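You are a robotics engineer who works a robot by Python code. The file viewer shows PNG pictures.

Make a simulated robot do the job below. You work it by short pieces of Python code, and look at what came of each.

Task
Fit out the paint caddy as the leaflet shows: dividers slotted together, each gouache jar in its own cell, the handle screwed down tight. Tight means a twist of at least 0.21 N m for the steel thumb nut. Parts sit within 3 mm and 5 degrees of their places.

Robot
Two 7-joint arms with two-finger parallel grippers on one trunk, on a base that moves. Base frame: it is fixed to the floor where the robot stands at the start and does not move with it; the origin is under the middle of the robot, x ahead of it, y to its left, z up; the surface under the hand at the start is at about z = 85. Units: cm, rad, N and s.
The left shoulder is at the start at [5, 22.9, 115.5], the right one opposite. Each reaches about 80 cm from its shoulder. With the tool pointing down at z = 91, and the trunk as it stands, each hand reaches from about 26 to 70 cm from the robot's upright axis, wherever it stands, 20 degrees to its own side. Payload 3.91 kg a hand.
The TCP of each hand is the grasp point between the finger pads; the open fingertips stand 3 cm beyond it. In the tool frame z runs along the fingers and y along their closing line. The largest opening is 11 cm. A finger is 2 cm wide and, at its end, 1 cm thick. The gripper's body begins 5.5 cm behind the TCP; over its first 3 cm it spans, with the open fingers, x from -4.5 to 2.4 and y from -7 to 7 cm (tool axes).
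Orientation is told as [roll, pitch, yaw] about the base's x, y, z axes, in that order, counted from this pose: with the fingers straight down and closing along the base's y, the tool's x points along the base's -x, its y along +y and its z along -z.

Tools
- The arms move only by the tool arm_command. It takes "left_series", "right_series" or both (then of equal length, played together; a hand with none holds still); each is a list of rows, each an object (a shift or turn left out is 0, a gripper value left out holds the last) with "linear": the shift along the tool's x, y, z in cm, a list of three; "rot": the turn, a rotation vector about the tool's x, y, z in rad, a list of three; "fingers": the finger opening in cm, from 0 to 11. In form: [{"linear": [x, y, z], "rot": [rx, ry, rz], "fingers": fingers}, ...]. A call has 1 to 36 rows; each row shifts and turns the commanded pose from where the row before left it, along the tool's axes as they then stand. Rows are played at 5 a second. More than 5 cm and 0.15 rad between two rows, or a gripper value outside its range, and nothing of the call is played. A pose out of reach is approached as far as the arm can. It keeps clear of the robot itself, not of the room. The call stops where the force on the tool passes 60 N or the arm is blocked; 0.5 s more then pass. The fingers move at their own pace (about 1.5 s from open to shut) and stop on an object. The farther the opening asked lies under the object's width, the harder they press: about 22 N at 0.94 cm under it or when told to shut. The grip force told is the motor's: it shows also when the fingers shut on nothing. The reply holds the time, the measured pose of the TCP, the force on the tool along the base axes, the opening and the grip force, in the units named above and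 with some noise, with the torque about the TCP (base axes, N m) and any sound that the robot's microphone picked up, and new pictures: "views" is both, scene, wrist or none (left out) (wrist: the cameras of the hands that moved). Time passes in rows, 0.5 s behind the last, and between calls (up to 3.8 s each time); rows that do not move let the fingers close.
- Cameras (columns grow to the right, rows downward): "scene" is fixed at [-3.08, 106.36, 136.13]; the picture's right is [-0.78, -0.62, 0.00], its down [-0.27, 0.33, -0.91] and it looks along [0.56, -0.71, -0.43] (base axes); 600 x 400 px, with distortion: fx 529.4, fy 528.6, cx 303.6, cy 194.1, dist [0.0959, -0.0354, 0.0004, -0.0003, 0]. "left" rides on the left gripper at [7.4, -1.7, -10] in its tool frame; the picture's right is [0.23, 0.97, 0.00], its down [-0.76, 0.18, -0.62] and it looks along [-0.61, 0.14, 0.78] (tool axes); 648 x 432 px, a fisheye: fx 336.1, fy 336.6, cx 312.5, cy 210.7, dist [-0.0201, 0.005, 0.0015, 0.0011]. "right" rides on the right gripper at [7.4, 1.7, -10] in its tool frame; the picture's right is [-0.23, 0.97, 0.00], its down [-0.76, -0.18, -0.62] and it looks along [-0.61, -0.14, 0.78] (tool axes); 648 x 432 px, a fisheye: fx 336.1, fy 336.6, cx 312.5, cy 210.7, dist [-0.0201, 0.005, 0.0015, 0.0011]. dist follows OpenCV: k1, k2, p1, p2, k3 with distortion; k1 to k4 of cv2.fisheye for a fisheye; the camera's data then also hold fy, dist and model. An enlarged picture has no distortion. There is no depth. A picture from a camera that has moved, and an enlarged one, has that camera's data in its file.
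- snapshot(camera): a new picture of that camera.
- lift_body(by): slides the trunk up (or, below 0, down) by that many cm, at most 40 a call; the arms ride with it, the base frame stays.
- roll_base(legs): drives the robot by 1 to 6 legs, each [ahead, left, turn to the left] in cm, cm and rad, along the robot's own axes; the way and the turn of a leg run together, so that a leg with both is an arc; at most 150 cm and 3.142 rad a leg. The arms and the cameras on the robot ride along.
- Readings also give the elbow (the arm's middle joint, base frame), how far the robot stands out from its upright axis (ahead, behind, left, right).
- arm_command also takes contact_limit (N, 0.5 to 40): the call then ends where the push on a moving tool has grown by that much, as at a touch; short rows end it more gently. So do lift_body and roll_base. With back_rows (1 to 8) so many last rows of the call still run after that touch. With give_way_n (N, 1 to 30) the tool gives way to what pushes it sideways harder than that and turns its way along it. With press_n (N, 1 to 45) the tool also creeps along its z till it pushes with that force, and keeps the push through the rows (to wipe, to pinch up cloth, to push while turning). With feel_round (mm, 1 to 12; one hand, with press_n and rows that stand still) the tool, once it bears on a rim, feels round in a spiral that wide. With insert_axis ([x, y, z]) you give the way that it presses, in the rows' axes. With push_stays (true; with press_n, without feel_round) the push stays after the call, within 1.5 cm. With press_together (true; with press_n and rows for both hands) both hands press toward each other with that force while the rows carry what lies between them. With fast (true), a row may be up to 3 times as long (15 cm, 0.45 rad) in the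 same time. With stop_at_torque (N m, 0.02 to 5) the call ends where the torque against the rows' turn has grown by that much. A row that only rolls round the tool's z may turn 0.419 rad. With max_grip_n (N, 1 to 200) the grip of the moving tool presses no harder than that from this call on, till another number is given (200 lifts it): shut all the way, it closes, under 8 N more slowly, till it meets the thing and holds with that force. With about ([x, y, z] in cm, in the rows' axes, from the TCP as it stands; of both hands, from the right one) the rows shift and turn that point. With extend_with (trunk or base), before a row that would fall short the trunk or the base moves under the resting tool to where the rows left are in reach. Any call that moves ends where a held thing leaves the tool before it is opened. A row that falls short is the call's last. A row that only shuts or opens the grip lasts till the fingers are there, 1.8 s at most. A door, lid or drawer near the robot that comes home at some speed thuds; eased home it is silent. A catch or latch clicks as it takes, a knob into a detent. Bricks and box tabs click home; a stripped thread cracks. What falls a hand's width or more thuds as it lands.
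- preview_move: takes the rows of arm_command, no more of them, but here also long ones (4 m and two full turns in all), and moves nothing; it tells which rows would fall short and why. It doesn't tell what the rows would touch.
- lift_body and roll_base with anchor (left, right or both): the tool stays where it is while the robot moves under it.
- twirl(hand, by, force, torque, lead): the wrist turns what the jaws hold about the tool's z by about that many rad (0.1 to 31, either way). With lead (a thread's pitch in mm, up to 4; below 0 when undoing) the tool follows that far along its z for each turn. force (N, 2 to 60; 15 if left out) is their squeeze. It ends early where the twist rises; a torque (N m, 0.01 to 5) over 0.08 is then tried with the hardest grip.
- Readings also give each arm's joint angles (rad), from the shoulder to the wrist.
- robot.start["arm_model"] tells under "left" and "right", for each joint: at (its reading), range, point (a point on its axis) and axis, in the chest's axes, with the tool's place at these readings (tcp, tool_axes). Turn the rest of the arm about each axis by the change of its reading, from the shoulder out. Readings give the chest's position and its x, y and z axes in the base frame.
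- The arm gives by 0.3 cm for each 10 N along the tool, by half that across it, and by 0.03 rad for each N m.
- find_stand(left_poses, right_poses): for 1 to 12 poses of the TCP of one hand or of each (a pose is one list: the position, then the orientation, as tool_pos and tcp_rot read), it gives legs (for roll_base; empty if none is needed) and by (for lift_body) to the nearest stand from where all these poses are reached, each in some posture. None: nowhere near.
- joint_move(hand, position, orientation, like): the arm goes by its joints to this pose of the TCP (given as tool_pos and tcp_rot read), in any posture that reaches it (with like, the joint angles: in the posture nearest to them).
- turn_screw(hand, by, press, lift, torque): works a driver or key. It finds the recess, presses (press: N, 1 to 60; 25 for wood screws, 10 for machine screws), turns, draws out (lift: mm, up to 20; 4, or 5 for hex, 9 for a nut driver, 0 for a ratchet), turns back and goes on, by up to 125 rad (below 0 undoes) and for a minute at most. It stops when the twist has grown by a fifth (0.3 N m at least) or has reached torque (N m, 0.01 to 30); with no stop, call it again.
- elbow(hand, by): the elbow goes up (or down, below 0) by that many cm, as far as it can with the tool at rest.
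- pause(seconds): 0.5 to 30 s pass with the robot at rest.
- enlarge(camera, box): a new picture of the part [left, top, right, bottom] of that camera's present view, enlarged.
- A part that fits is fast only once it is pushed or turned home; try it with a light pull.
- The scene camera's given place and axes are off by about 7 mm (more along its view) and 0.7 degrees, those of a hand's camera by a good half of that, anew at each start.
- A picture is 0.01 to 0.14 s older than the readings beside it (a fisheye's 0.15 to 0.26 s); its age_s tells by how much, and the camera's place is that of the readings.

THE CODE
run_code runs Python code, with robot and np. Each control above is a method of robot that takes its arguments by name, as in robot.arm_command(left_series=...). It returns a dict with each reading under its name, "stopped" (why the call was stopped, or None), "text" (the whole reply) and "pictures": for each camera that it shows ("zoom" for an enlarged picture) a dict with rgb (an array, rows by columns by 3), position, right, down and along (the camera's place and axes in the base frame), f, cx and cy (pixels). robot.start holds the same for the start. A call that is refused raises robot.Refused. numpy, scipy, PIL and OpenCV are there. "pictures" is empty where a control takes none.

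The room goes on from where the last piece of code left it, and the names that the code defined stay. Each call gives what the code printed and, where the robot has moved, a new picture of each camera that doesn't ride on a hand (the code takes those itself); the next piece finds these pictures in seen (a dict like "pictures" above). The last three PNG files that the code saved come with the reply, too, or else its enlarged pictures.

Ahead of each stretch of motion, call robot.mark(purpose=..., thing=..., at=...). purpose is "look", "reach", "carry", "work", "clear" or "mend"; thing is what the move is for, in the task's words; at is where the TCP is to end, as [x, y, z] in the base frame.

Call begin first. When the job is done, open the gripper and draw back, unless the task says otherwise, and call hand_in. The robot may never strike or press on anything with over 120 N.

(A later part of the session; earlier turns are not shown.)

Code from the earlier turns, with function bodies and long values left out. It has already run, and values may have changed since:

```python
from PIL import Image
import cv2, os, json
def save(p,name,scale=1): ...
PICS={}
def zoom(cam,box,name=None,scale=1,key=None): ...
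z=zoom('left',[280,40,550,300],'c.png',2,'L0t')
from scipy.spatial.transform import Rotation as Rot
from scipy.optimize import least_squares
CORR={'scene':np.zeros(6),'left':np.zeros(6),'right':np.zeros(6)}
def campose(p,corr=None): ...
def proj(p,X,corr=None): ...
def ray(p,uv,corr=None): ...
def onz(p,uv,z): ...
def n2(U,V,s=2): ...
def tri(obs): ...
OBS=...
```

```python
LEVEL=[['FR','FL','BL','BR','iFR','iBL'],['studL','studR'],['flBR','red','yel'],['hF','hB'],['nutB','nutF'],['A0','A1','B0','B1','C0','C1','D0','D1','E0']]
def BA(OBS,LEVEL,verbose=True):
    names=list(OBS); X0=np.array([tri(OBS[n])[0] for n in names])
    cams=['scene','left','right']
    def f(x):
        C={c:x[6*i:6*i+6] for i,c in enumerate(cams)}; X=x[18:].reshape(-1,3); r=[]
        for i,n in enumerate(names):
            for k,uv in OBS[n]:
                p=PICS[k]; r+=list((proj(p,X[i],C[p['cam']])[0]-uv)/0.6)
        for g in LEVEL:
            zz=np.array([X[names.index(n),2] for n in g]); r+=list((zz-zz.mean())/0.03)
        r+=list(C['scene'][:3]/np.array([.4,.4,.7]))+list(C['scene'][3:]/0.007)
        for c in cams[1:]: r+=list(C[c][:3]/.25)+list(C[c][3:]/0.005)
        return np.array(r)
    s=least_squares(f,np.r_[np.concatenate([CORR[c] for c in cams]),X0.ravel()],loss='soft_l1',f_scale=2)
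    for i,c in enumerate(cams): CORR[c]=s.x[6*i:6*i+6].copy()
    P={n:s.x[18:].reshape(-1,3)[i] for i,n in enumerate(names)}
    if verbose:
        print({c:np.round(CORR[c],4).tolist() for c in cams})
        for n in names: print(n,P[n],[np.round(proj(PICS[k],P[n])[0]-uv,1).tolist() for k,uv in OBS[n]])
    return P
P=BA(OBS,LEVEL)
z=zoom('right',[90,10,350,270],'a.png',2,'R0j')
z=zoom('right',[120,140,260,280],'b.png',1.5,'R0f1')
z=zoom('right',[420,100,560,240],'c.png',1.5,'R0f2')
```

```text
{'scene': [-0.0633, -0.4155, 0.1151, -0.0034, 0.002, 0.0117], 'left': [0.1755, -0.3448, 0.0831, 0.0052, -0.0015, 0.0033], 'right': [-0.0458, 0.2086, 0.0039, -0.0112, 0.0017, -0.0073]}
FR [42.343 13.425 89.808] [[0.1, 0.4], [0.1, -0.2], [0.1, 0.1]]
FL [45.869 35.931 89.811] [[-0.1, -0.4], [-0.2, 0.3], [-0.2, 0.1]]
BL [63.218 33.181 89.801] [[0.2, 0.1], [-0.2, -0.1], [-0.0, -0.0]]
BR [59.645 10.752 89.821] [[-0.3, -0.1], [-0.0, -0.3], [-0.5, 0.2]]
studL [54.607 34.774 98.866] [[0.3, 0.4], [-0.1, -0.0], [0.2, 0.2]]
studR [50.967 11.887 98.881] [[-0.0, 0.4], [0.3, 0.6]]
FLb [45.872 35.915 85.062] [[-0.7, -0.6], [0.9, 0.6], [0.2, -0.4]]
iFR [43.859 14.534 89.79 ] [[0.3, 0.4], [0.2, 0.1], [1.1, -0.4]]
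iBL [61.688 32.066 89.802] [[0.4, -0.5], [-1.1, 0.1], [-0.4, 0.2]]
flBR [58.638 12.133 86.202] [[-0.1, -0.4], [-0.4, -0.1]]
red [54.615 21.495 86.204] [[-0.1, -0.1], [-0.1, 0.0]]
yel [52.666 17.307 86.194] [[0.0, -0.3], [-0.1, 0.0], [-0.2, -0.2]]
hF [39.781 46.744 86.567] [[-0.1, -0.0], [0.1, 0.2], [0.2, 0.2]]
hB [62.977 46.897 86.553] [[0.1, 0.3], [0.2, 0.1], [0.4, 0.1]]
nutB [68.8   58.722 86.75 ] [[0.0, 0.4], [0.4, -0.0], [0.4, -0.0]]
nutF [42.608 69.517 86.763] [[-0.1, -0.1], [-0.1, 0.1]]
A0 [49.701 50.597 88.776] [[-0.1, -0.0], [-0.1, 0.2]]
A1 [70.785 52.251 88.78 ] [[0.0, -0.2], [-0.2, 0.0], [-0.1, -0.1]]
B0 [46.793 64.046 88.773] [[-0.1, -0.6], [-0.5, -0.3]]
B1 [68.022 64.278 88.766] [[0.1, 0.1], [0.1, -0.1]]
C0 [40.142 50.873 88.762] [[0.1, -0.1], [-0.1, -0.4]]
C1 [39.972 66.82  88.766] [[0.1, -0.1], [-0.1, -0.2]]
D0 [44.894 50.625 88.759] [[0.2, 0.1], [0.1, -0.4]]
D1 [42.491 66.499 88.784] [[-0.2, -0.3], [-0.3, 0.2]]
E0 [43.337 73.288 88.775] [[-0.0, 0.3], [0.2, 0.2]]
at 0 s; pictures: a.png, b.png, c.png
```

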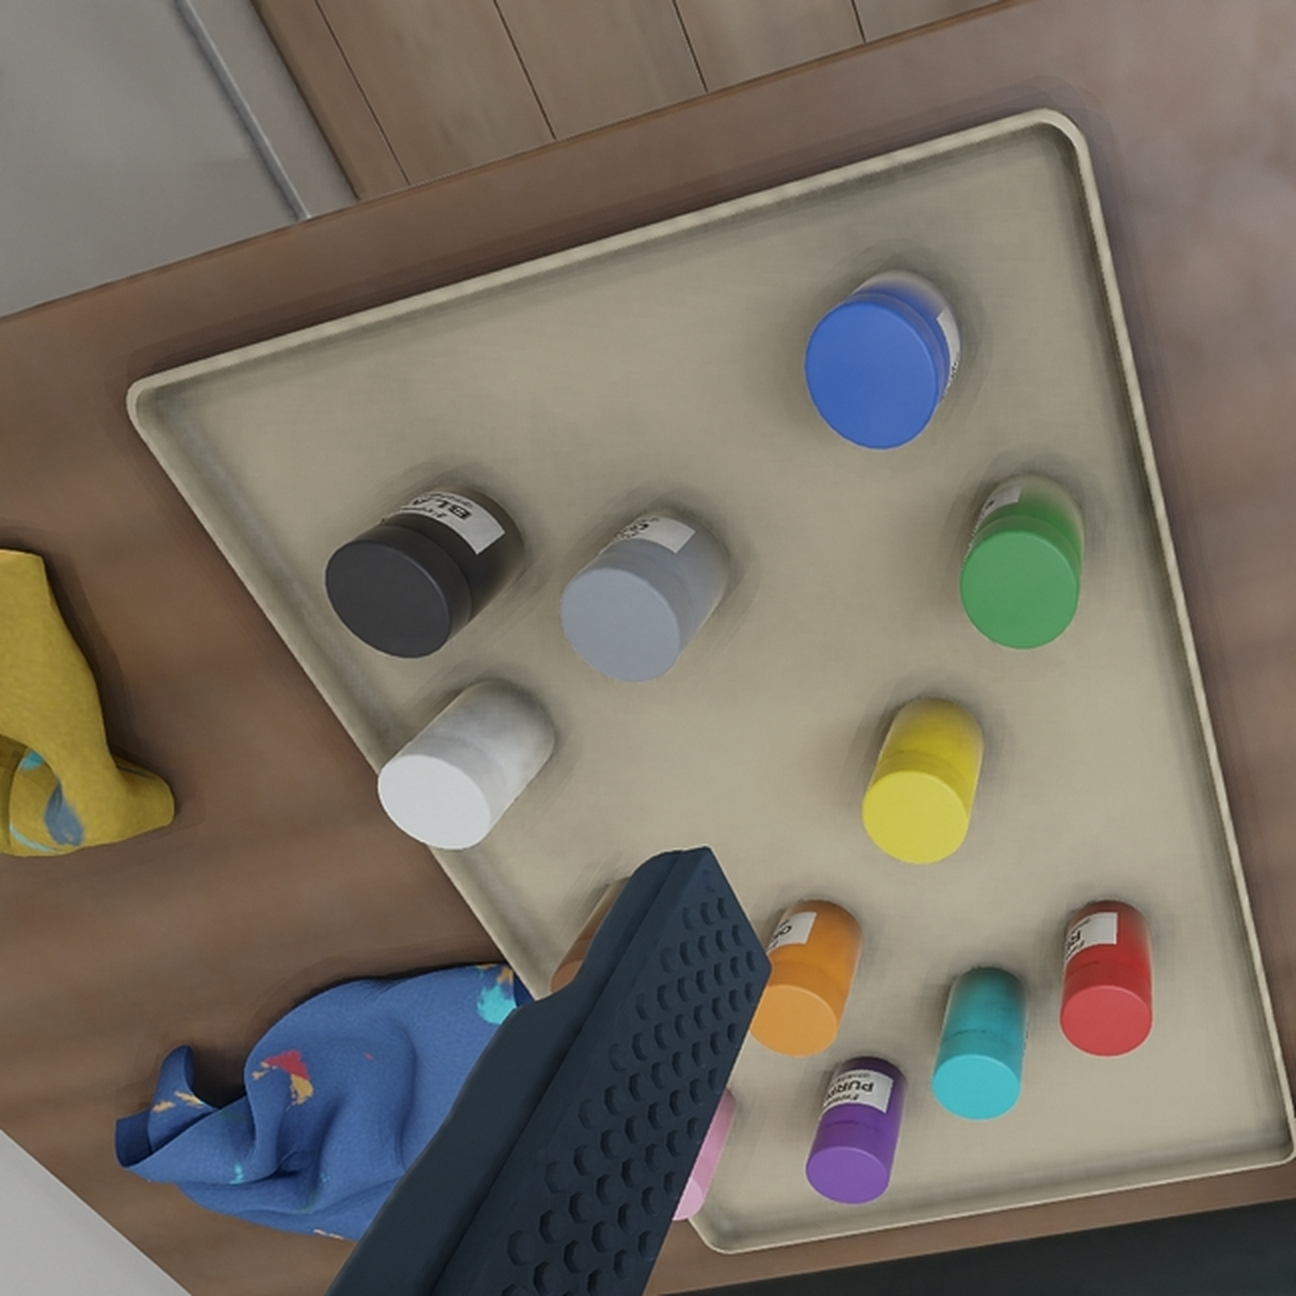

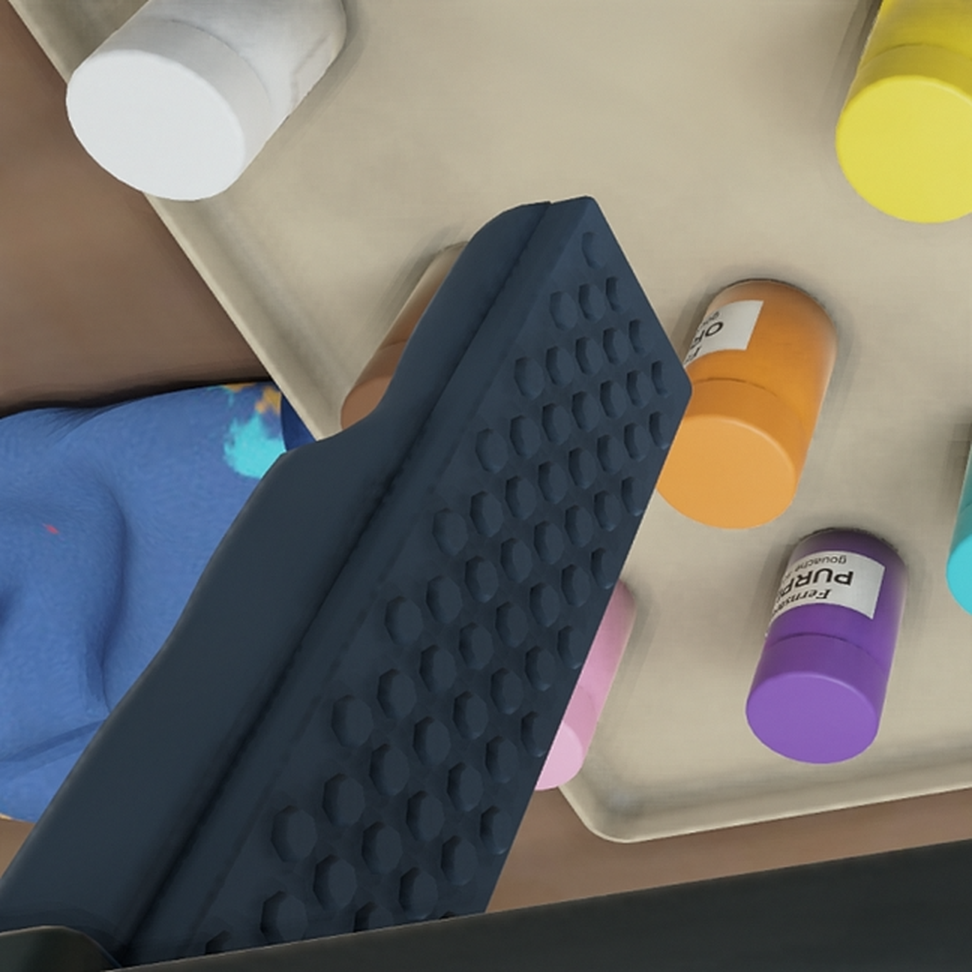

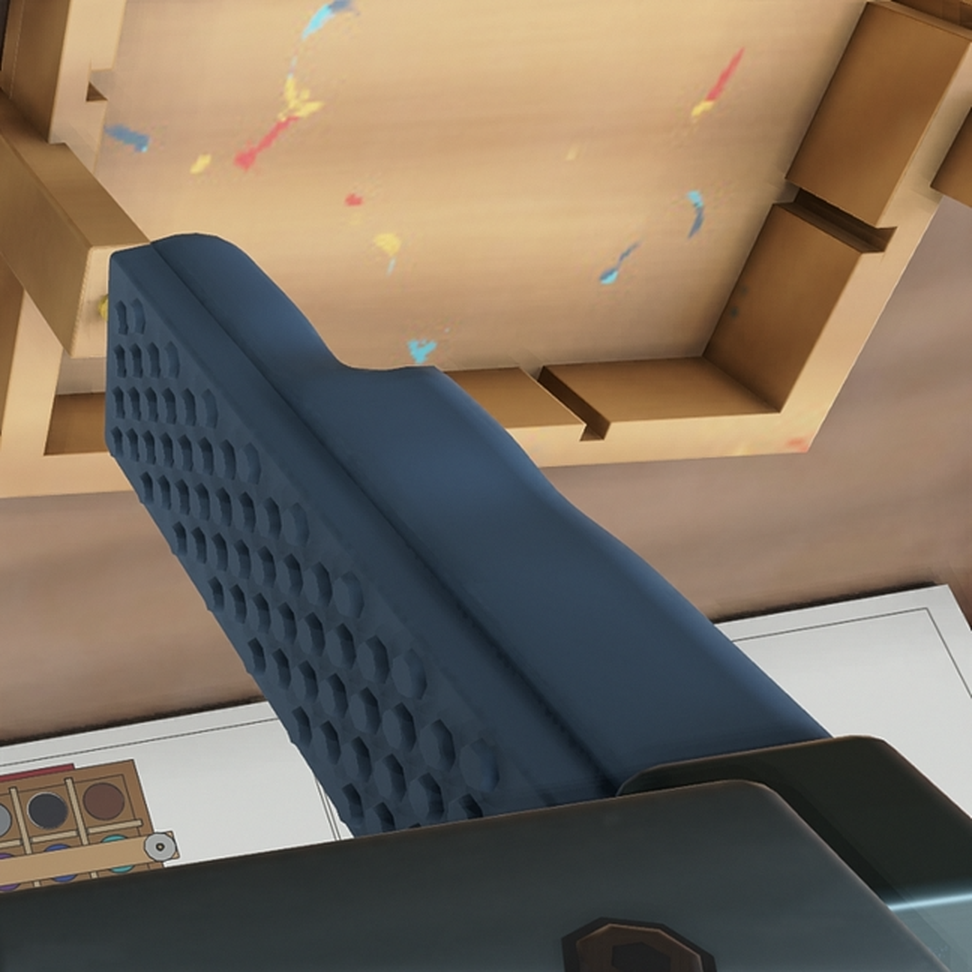

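```python
R0m=np.diag([-1.,1,-1])
def rpy2R(rpy): return Rot.from_euler('xyz',rpy).as_matrix()@R0m
def R2rpy(R): return Rot.from_matrix(R@R0m).as_euler('xyz')
def mount(cam):
    s=1 if cam=='left' else -1
    p=PICS['L0c' if cam=='left' else 'R0c']
    return p
st=robot.start
for cam,key in (('left','L0c'),('right','R0c')):
    T=np.array(st[cam+'_tool_pos']); R=rpy2R(st[cam+'_tcp_rot']); p=PICS[key]
    print(cam,R.T@(p['position']-T),R.T@p['right'],R.T@p['down'],R.T@p['along'])
def onplane(p,uv,P0,n):
    t,d=ray(p,uv); return t+d*((P0-t)@n)/(d@n)
T=np.array(st['right_tool_pos']); R=rpy2R(st['right_tcp_rot'])
for k,uv,y in [('R0f1',(592,197),-5.5),('R0f1',(691,393),-5.5),('R0f2',(111,254),5.5),('R0f2',(106,445),5.5)]:
    X=onplane(PICS[k],n2(*uv,1.5),T+R@[0,y,0],R[:,1]); X2=onplane(PICS[k],n2(*uv,1.5),T+R@[0,0,3],R[:,2]); print(k,R.T@(X-T),R.T@(X2-T))
def ortho(p,c,yaw,z,w,h,res=40):
    # top view: image up = local +x, image left = local +y
    W,H=int(w*res),int(h*res)
    u,v=np.meshgrid(np.arange(W),np.arange(H))
    lx=(H/2-v)/res; ly=(W/2-u)/res
    cs,sn=np.cos(yaw),np.sin(yaw)
    X=np.stack([c[0]+cs*lx-sn*ly,c[1]+sn*lx+cs*ly,np.full(lx.shape,z)],-1).reshape(-1,3)
    q=proj(p,X).reshape(H,W,2).astype(np.float32)
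    return cv2.remap(p['rgb'],q[...,0],q[...,1],cv2.INTER_CUBIC)
cc=(P['FR']+P['FL']+P['BL']+P['BR'])/4
d=(P['FL']-P['FR'])+(P['BL']-P['BR']); cyaw=np.arctan2(d[1],d[0])-np.pi/2
print(cc,cyaw,np.linalg.norm(d)/2,np.linalg.norm(P['BL']-P['FL']),np.linalg.norm(P['BR']-P['FR']))
Image.fromarray(ortho(PICS['R0c'],cc,cyaw,89.81,26,20,50)).save('a.png')
z=zoom('left',[120,120,260,260],'b.png',1.5,'L0f1')
z=zoom('left',[390,150,530,290],'c.png',1.5,'L0f2')
```

```text
left [  7.38   -1.78  -10.004] [0.227 0.974 0.001] [-0.762  0.179 -0.623] [-0.607  0.141  0.782]
right [ 7.348  1.477 -9.921] [-0.229  0.973 -0.   ] [-0.761 -0.179 -0.623] [-0.607 -0.142  0.782]
R0f1 [ 0.92  -5.5    2.916] [ 0.88  -5.545  3.   ]
R0f1 [-0.973 -5.5    2.875] [-1.052 -5.567  3.   ]
R0f2 [0.906 5.5   3.026] [0.918 5.492 3.   ]
R0f2 [-1.009  5.5    3.012] [-1.001  5.496  3.   ]
[52.769 23.322 89.81 ] -0.1566902637164247 22.74606485329151 17.5655007145715 17.508031811163363
at 0 s; pictures: a.png, b.png, c.png
```

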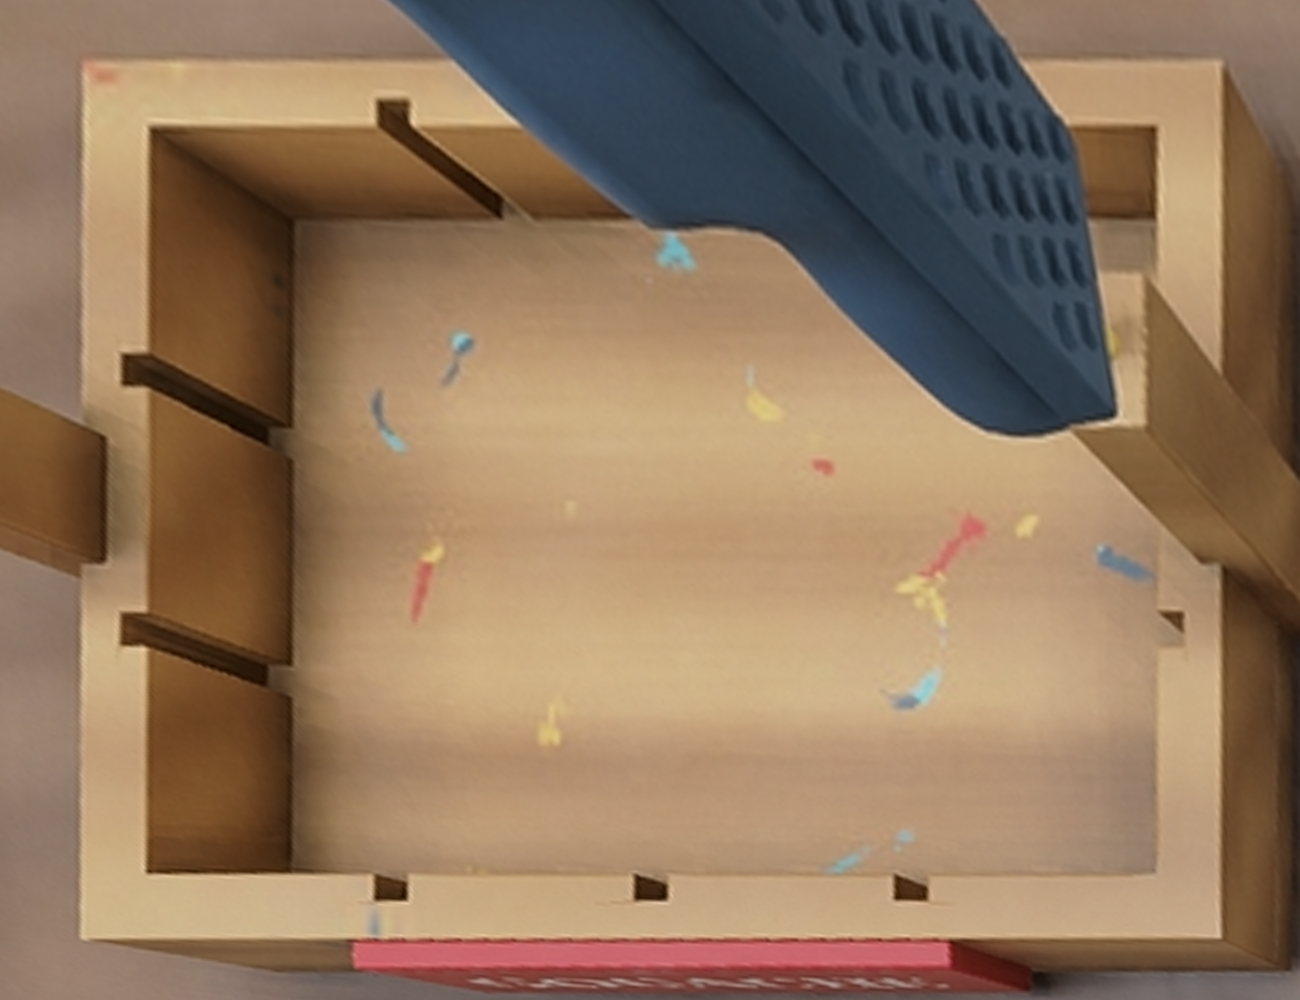

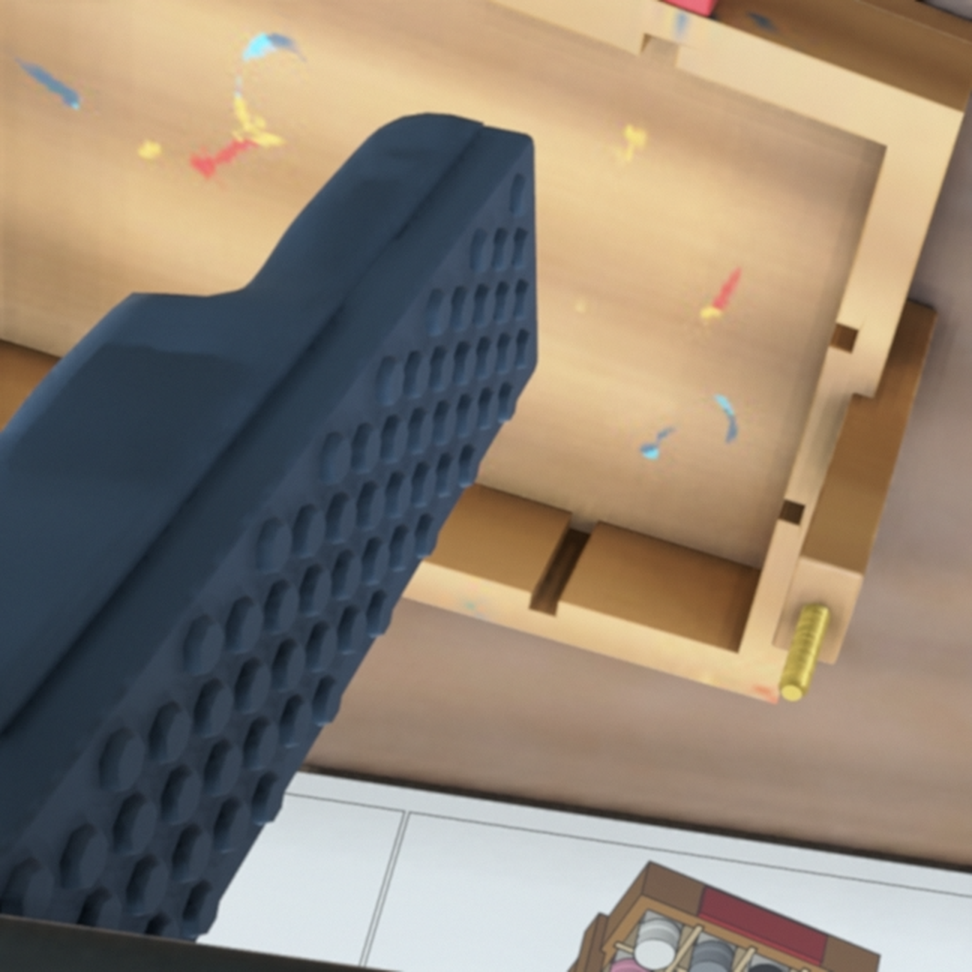

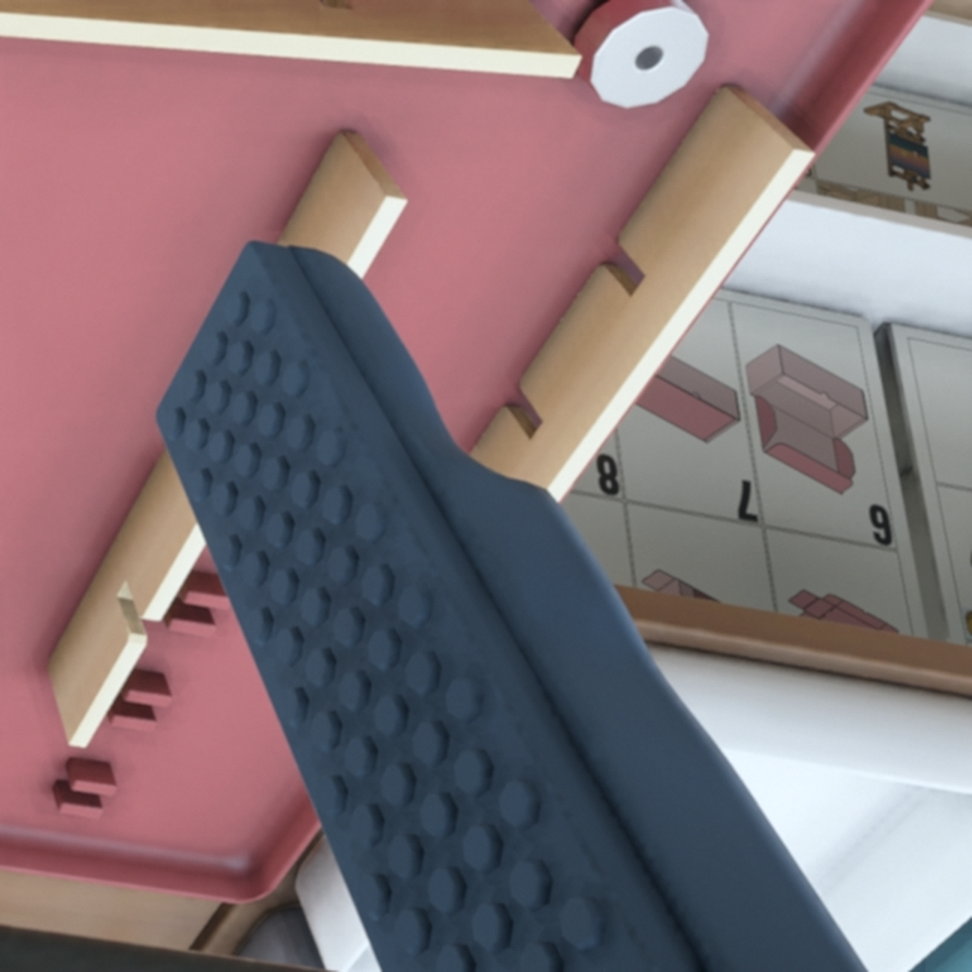

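```python
rows=[]
for i in range(6):
    r=robot.pause(seconds=0.5)
    pl=robot.snapshot(camera='left')['pictures']['left']; pr=robot.snapshot(camera='right')['pictures']['right']
    print(r['left_tool_pos'],r['left_tcp_rot'],pl['position'],np.round(pl['right'],4).tolist(),'|',r['right_tool_pos'],r['right_tcp_rot'],pr['position'],np.round(pr['right'],4).tolist())
print(r['text'])
```

```text
[36.32, 40.29, 118.11] [0.001, 0.001, 0.0] [ 28.95  38.5  128.13] [-0.2275, 0.9738, 0.0] | [41.67, 0.31, 118.36] [0.001, 0.001, 0.001] [ 34.33   1.77 128.28] [0.2281, 0.9737, 0.0011]
[36.31, 40.28, 118.12] [0.001, 0.001, 0.0] [ 28.95  38.49 128.13] [-0.2274, 0.9738, 0.0] | [41.67, 0.31, 118.36] [0.001, 0.001, 0.001] [ 34.33   1.77 128.29] [0.2281, 0.9737, 0.0011]
[36.31, 40.28, 118.12] [0.001, 0.001, 0.0] [ 28.94  38.49 128.13] [-0.2273, 0.9738, 0.0] | [41.67, 0.31, 118.36] [0.001, 0.001, 0.001] [ 34.33   1.77 128.29] [0.2281, 0.9737, 0.0011]
[36.31, 40.28, 118.12] [0.001, 0.001, 0.0] [ 28.94  38.49 128.13] [-0.2273, 0.9738, 0.0] | [41.67, 0.31, 118.36] [0.001, 0.001, 0.001] [ 34.33   1.77 128.29] [0.2281, 0.9737, 0.0012]
[36.31, 40.28, 118.12] [0.001, 0.001, 0.0] [ 28.95  38.49 128.13] [-0.2274, 0.9738, 0.0] | [41.67, 0.31, 118.36] [0.001, 0.001, 0.001] [ 34.33   1.77 128.29] [0.2281, 0.9737, 0.0011]
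[36.31, 40.28, 118.12] [0.001, 0.001, 0.0] [ 28.94  38.49 128.13] [-0.2273, 0.9738, 0.0] | [41.67, 0.31, 118.36] [0.001, 0.001, 0.001] [ 34.33   1.77 128.29] [0.2281, 0.9737, 0.0011]
time: 3.1
left_tool_pos: [36.31, 40.28, 118.12]
left_tcp_rot: [0.001, 0.001, 0.0]
left_force: [-0.8, -0.1, 0.1]
left_mean force: [-0.24, 0.4, 0.01]
left_torque: [-0.01, 0.02, 0.03]
left_width: 10.99
left_grip_force: 0.1
left_joint angles: [-0.07, 2.115, 0.365, 1.765, 2.162, -1.707, 0.358]
left_elbow: [7.96, 49.08, 132.31]
right_tool_pos: [41.67, 0.31, 118.36]
right_tcp_rot: [0.001, 0.001, 0.001]
right_force: [0.6, 0.0, 0.8]
right_mean force: [-0.12, 0.19, 0.21]
right_torque: [-0.02, 0.0, -0.01]
right_width: 11.0
right_grip_force: 0.1
right_joint angles: [1.841, 0.162, -1.206, 1.443, -1.335, 1.997, -1.761]
right_elbow: [34.77, -25.98, 124.55]
trunk travel left (down, up): [-37.5, 12.8]
robot x, y, heading: [-0.2, 0.37, -0.002]
stands out: [46.1, 29.5, 56.1, 32.7]
chest position: [0.05, 0.05, 115.39]
chest axes: [[1.0, 0.0, 0.0], [0.0, 1.0, 0.0], [0.0, 0.0, 1.0]]
at 3 s; pictures: scene
```

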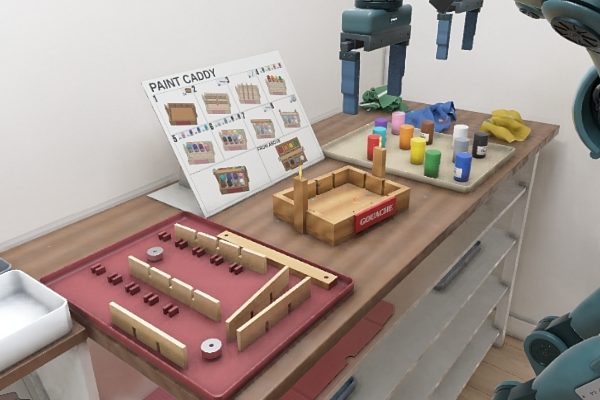

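```python
print('table edge',onz(PICS['R0j'],n2(0,318),85),onz(PICS['R0j'],n2(1010,0),85),onz(PICS['R0c'],n2(0,268),85),onz(PICS['L0t'],n2(0,58),85),onz(PICS['L0t'],n2(1143,358),85))
JO={'blue':((872,371),(832,464)),'green':((1020,590),(628,443)),'yellow':((916,817),(530,361)),'grey':((621,624),(818,358)),'black':((385,600),(946,324)),
'white':((434,800),(812,274)),'orange':((794,1020),(452,271)),'red':((1106,1021),(233,338)),'teal':((976,1086),(266,286)),'purple':((848,1172),(278,226))}
JAR={}
for n,(a,b) in JO.items():
    X,e=tri([('R0j',n2(*a)),('Sj',n2(*b))]); JAR[n]=X; print(n,X,e)
zt=np.mean([v[2] for v in JAR.values()])
for n,b in {'pink':(395,182),'brown':(591,243)}.items():
    JAR[n]=onz(PICS['Sj'],n2(*b),zt); print(n,JAR[n])
print('jar dia',np.linalg.norm(onz(PICS['R0j'],n2(961,590),zt)-onz(PICS['R0j'],n2(1079,590),zt)))
z=zoom('scene',[330,150,600,400],'a.png',1.6,'Sb')
S=seen['scene']; 
zl=zoom('scene',[135,45,335,220],key='Sl')
for n,uv in {'bl':(233,389),'br':(500,252)}.items(): print(n,onz(zl,uv,85.3))
print('E1',onz(PICS['St'],n2(168,404),88.77))
z=zoom('right',[0,0,648,130],'b.png',1.6)
```

```text
table edge [ 33.025 -34.591  85.   ] [32.75  -1.646 85.   ] [32.741 10.099 85.   ] [32.398 35.602 85.   ] [32.06  75.156 85.   ]
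blue [39.603 -7.007 91.461] [array([0.5, 0.8]), array([0.7, 0.1])]
green [46.16  -4.772 91.426] [array([0. , 0.1]), array([0.1, 0. ])]
yellow [ 52.838 -10.448  91.414] [array([0.1, 0.1]), array([0.1, 0.1])]
grey [ 44.457 -17.084  91.417] [array([0.2, 0.2]), array([0.2, 0. ])]
black [ 42.205 -23.794  91.354] [array([0.3, 0.3]), array([0.3, 0. ])]
white [ 48.609 -26.215  91.446] [array([0.4, 0.4]), array([0.4, 0.1])]
orange [ 60.184 -18.048  91.481] [array([-0.1, -0.2]), array([-0.2, -0.1])]
red [63.054 -6.231 91.357] [array([0.2, 0.4]), array([0.3, 0.3])]
teal [ 65.173 -12.211  91.393] [array([0.2, 0.5]), array([0.4, 0.4])]
purple [ 68.733 -19.15   91.417] [array([0.3, 0.7]), array([0.6, 0.5])]
pink [ 68.021 -27.594  91.417]
brown [ 57.47  -24.786  91.417]
jar dia 3.578136459131229
bl [73.433 42.616 85.3  ]
br [74.157  0.4   85.3  ]
E1 [59.327 73.376 88.77 ]
at 3 s; pictures: a.png, b.png
```

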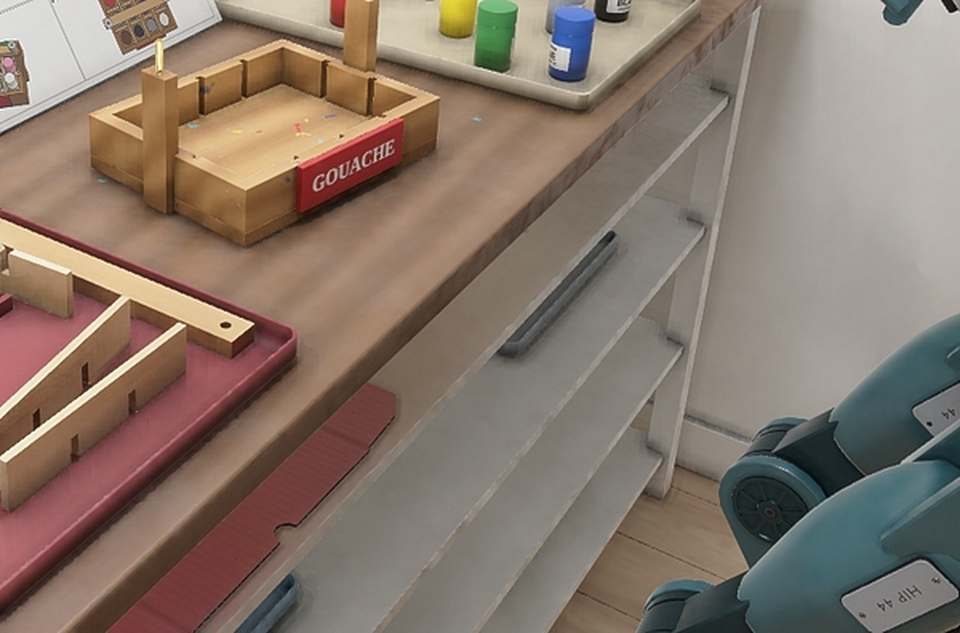

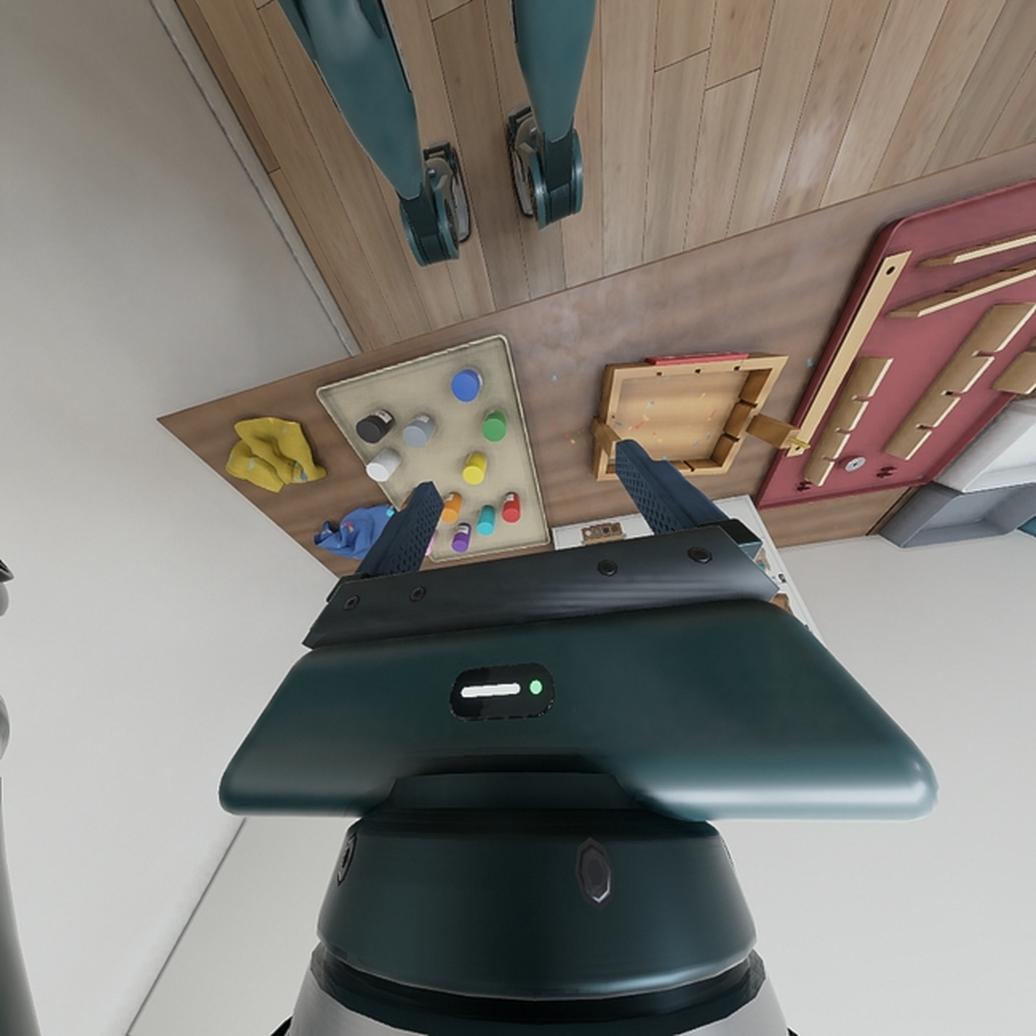

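```python
PICS['R0w']=z
print('right knee',tri([('R0w',n2(437,262,1.6)),('Sb',n2(735,470,1.6))]))
print('left knee',tri([('R0w',n2(562,218,1.6)),('Sb',n2(655,598,1.6))]))
print('shelf foot',onz(PICS['Sb'],n2(665,497,1.6),0))
def C2W(lx,ly,z=0): 
    cs,sn=np.cos(cyaw),np.sin(cyaw); return np.array([cc[0]+cs*lx-sn*ly,cc[1]+sn*lx+cs*ly,z])
def pose(p,yaw): return [float(p[0]),float(p[1]),float(p[2]),0,0,float(yaw)]
P['E1']=np.array([59.33,73.38,88.77])
mid=lambda a,b:(P[a]+P[b])/2
for n in 'ABCDE':
    d=P[n+'1']-P[n+'0']; print(n,mid(n+'0',n+'1'),np.arctan2(d[1],d[0]),np.linalg.norm(d))
lp=[pose(np.r_[mid('A0','A1')[:2],89.5],0.08),pose(np.r_[mid('B0','B1')[:2],89.5],0.0),pose(C2W(2.6,0,90.5),cyaw-np.pi/2),pose(C2W(2.6,0,103),cyaw-np.pi/2),
    pose(np.r_[mid('E0','E1')[:2],89.5],0),pose(np.r_[mid('C0','C1')[:2],89.5],np.pi/2),pose(C2W(0,-5.2,90.5),cyaw)]
print(robot.find_stand(left_poses=lp)['text'])
print(robot.find_stand(left_poses=lp+[pose([68.8,58.7,88.3],0),pose(C2W(0,-11.6,102),0)])['text'])
rp=[pose(np.r_[JAR[n][:2],92],0) for n in ['pink','purple','blue','black']]+[pose(C2W(5.2,7.8,93),0),pose(C2W(5.2,7.8,104),0)]
print(robot.find_stand(right_poses=rp)['text'])
```

```text
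right knee (array([ 19.541, -15.056,  43.829]), [array([0.9, 1.3]), array([ 2.9, -0. ])])
left knee (array([19.325, 13.874, 49.697]), [array([-1. , -3.2]), array([-6.2, -0.8])])
shelf foot [ 36.86  -59.784   0.   ]
A [60.243 51.424 88.778] 0.0782832733161235 21.14922098805795
B [57.407 64.162 88.77 ] 0.010905815860022134 21.230477547311775
C [40.057 58.846 88.764] 1.5814363359967167 15.947637380747013
D [43.693 58.562 88.771] 1.7210443964934483 16.054640266842657
E [51.333 73.334 88.772] 0.005767435365014636 15.993649030298412
legs: [[0.0, 22.5, 0.0], [0.0, 0.0, -0.524]]
by: 0.0
legs: [[0.0, 22.5, 0.0], [0.0, 0.0, -0.524]]
by: 0.0
legs: [[0.0, 7.5, 0.0], [0.0, 0.0, 1.047]]
by: 10.0
at 3 s; pictures: scene
```

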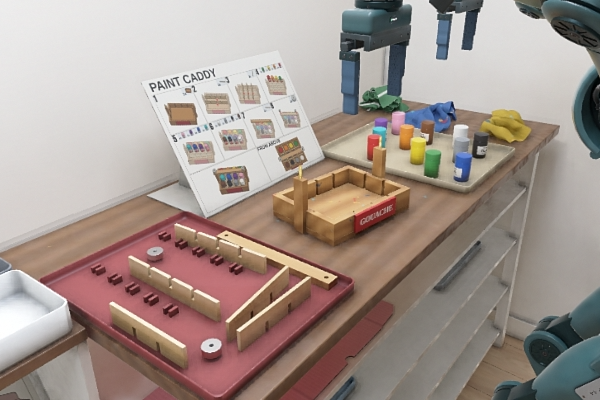

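```python
for x in (68,70,72,74,76,78,80):
    try: print(x,robot.find_stand(left_poses=[pose([x,42,92],0)],right_poses=[pose([x,-4,92],0)])['text'].replace('\n',' '))
    except Exception as e: print(x,e)
print(robot.find_stand(left_poses=lp+[pose([68.8,58.7,88.3],0),pose(C2W(0,-11.6,102),0)],right_poses=rp)['text'])
AM=robot.start['arm_model']
def fk(hand,q):
    m=AM[hand]; R=np.eye(3); t=np.zeros(3); pts=[]
    for i in range(7):
        a=np.array(m['axis'][i]); a=a/np.linalg.norm(a); p=np.array(m['point'][i])
        pts.append(R@p+t)
        Ri=Rot.from_rotvec(a*(q[i]-m['at'][i])).as_matrix()
        t=t+R@(p-Ri@p); R=R@Ri
    return R@np.array(m['tcp'])+t, R@np.array(m['tool_axes']).T, pts
print(fk('left',AM['left']['at'])[:2])
z=zoom('left',[300,0,648,120],'b.png',1.6,'L0w')
```

```text
68 legs: None by: None
70 legs: None by: None
72 legs: None by: None
74 legs: None by: None
76 legs: None by: None
78 legs: None by: None
80 legs: None by: None
legs: None
by: None
(array([36.32, 40.27,  2.66]), array([[-1., -0.,  0.],
       [-0.,  1.,  0.],
       [-0.,  0., -1.]]))
at 3 s; pictures: scene, b.png
```

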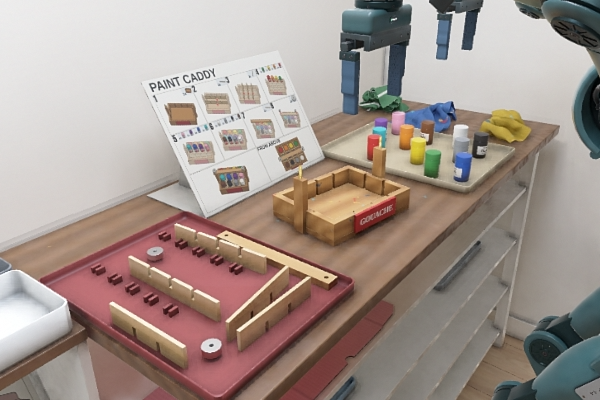

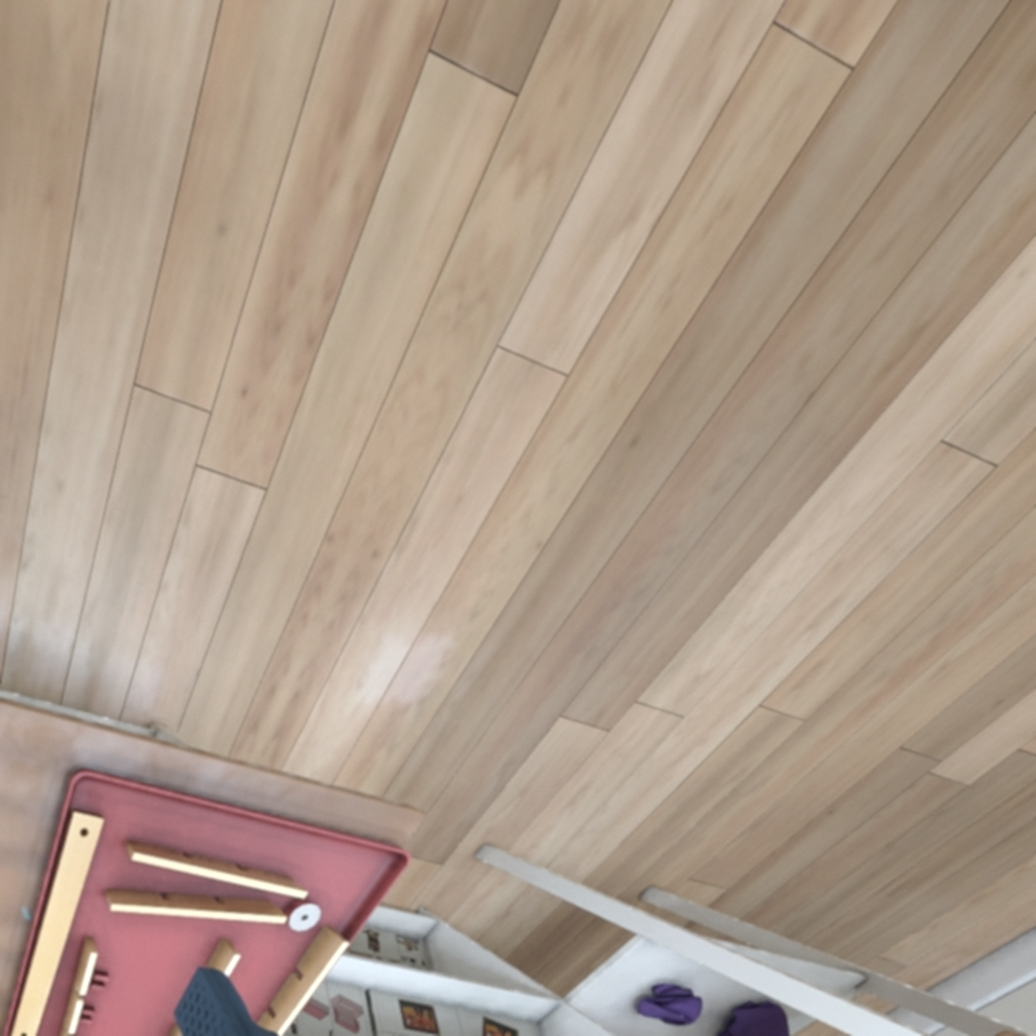

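```python
zoom('scene',[160,320,260,386],'a.png',2,'Sd')
zoom('scene',[268,155,368,221],'b.png',2,'Sp')
zoom('scene',[135,215,235,281],'c.png',2,'Sn')
```

```text
at 3 s; pictures: a.png, b.png, c.png
```

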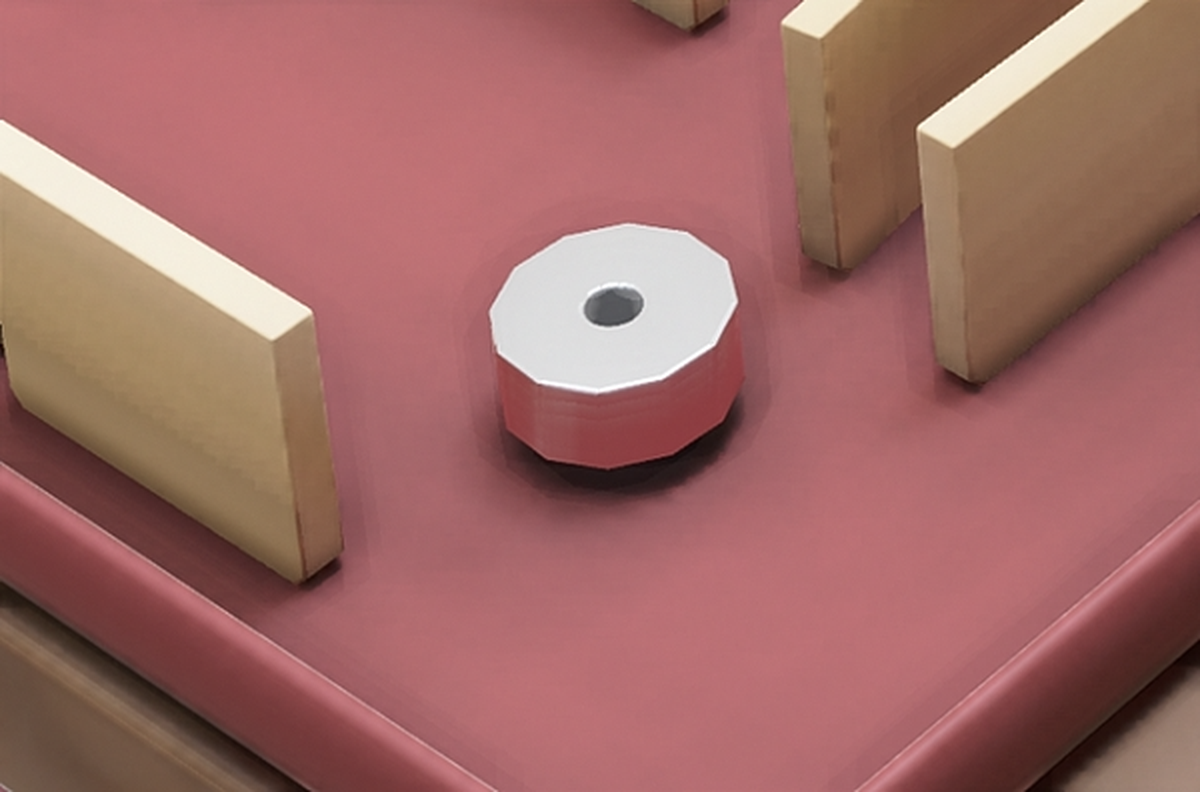

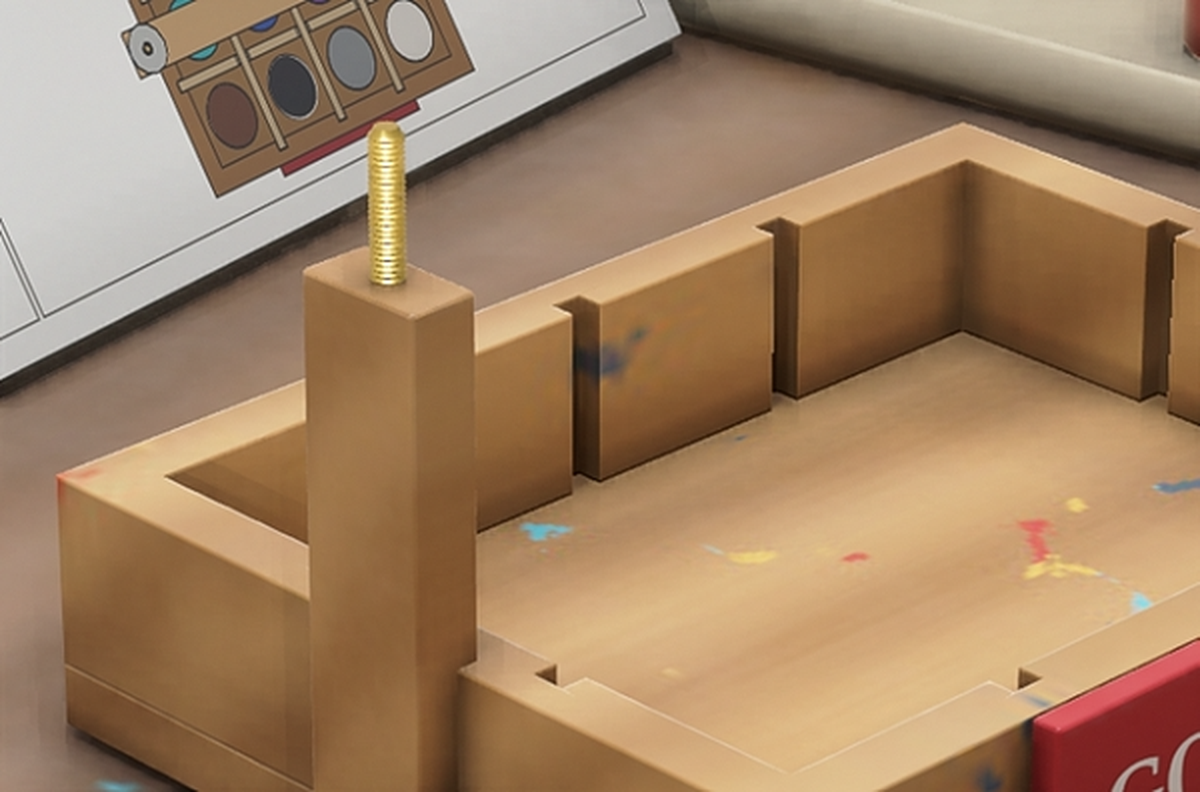

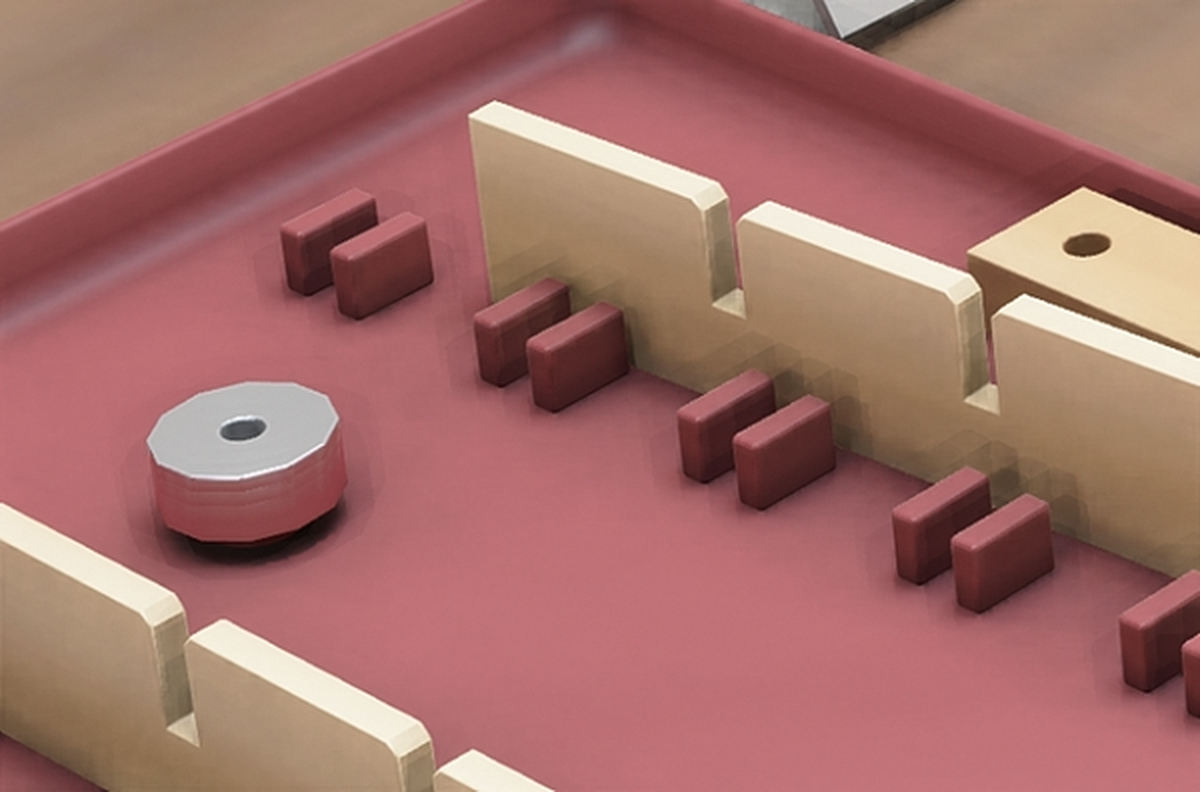

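```python
from scipy.ndimage import map_coordinates, gaussian_filter
def W2C(X):
    d=np.array(X)-np.r_[cc[:2],0]; cs,sn=np.cos(cyaw),np.sin(cyaw); return np.array([cs*d[0]+sn*d[1],-sn*d[0]+cs*d[1],d[2]])
for nm,o in {'fi':[('Sp',n2(473,294)),('R0c',n2(873,859))],'fo':[('Sp',n2(414,320)),('R0c',n2(916,856)),('L0f1',n2(861,573,1.5))],'bo':[('Sp',n2(304,272)),('L0f1',n2(836,661,1.5))],'tip':[('Sp',n2(386,127)),('R0c',n2(945,928)),('L0f1',n2(792,692,1.5))]}.items():
    X,e=tri(o); print(nm,W2C(X),e)
print('stud dia',np.linalg.norm(onz(PICS['Sp'],n2(369,200),97.7)-onz(PICS['Sp'],n2(405,200),97.7)))
print('nut dia',np.linalg.norm(onz(PICS['Sd'],n2(490,312),86.76)-onz(PICS['Sd'],n2(738,300),86.76)),'hole',np.linalg.norm(onz(PICS['Sd'],n2(584,306),86.76)-onz(PICS['Sd'],n2(644,304),86.76)))
a=onz(PICS['Sd'],n2(601,392),86.76); t,d=ray(PICS['Sd'],n2(608,469)); s=((a-t)[:2]@d[:2])/(d[:2]@d[:2]); print('nut rim bottom',t+s*d)
a=onz(PICS['Sd'],n2(274,341),88.77); t,d=ray(PICS['Sd'],n2(302,584)); s=((a-t)[:2]@d[:2])/(d[:2]@d[:2]); print('div bottom',t+s*d, 'thick',np.linalg.norm(a-onz(PICS['Sd'],n2(313,314),88.77)))
hc=[onz(PICS['L0t'],n2(*u),86.56) for u in [(261,357),(336,374),(156,943),(102,935)]]; print('handle',hc,np.linalg.norm(hc[0]-hc[1]),np.linalg.norm(hc[1]-hc[2]))
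print('hole',np.linalg.norm(onz(PICS['Sn'],n2(1063,245),86.56)-onz(PICS['Sn'],n2(1111,243),86.56)))
a=onz(PICS['St'],n2(1031,333),86.56); t,d=ray(PICS['St'],n2(1029,361)); s=((a-t)[:2]@d[:2])/(d[:2]@d[:2]); print('handle bottom',t+s*d)
print('notch',[onplane(PICS['Sn'],n2(*u),P['A0']+np.array([-.023,.3,0]),np.array([-0.078,0.997,0])) for u in [(713,304),(746,318),(690,197),(702,211),(738,226),(746,217)]])
```

```text
fi [-1.219 10.923 96.211] [array([0.5, 0.5]), array([0.1, 0.3])]
fo [-1.238 12.227 96.197] [array([-0.1, -0.2]), array([-0. ,  0.1]), array([ 0. , -0.3])]
bo [ 1.224 12.315 96.261] [array([-0., -0.]), array([-0., -0.])]
tip [ 0.033 11.6   98.872] [array([0.1, 0.3]), array([0.3, 0.5]), array([-0.2, -1. ])]
stud dia 0.5636186283028941
nut dia 2.791174588426867 hole 0.6770231968058746
nut rim bottom [41.699 70.544 85.652]
div bottom [43.315 73.633 85.348] thick 0.5405948516961608
handle [array([38.426, 45.41 , 86.56 ]), array([38.384, 48.001, 86.56 ]), array([64.343, 48.204, 86.56 ]), array([64.419, 45.655, 86.56 ])] 2.590723846541476 25.960272221858045
hole 0.7526877267185553
handle bottom [38.491 47.76  85.186]
notch [array([65.754, 52.155, 86.956]), array([65.064, 52.101, 86.927]), array([65.994, 52.174, 88.77 ]), array([65.766, 52.156, 88.595]), array([65.018, 52.098, 88.562]), array([64.824, 52.082, 88.779])]
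at 3 s; pictures: none, as the robot has not moved
```

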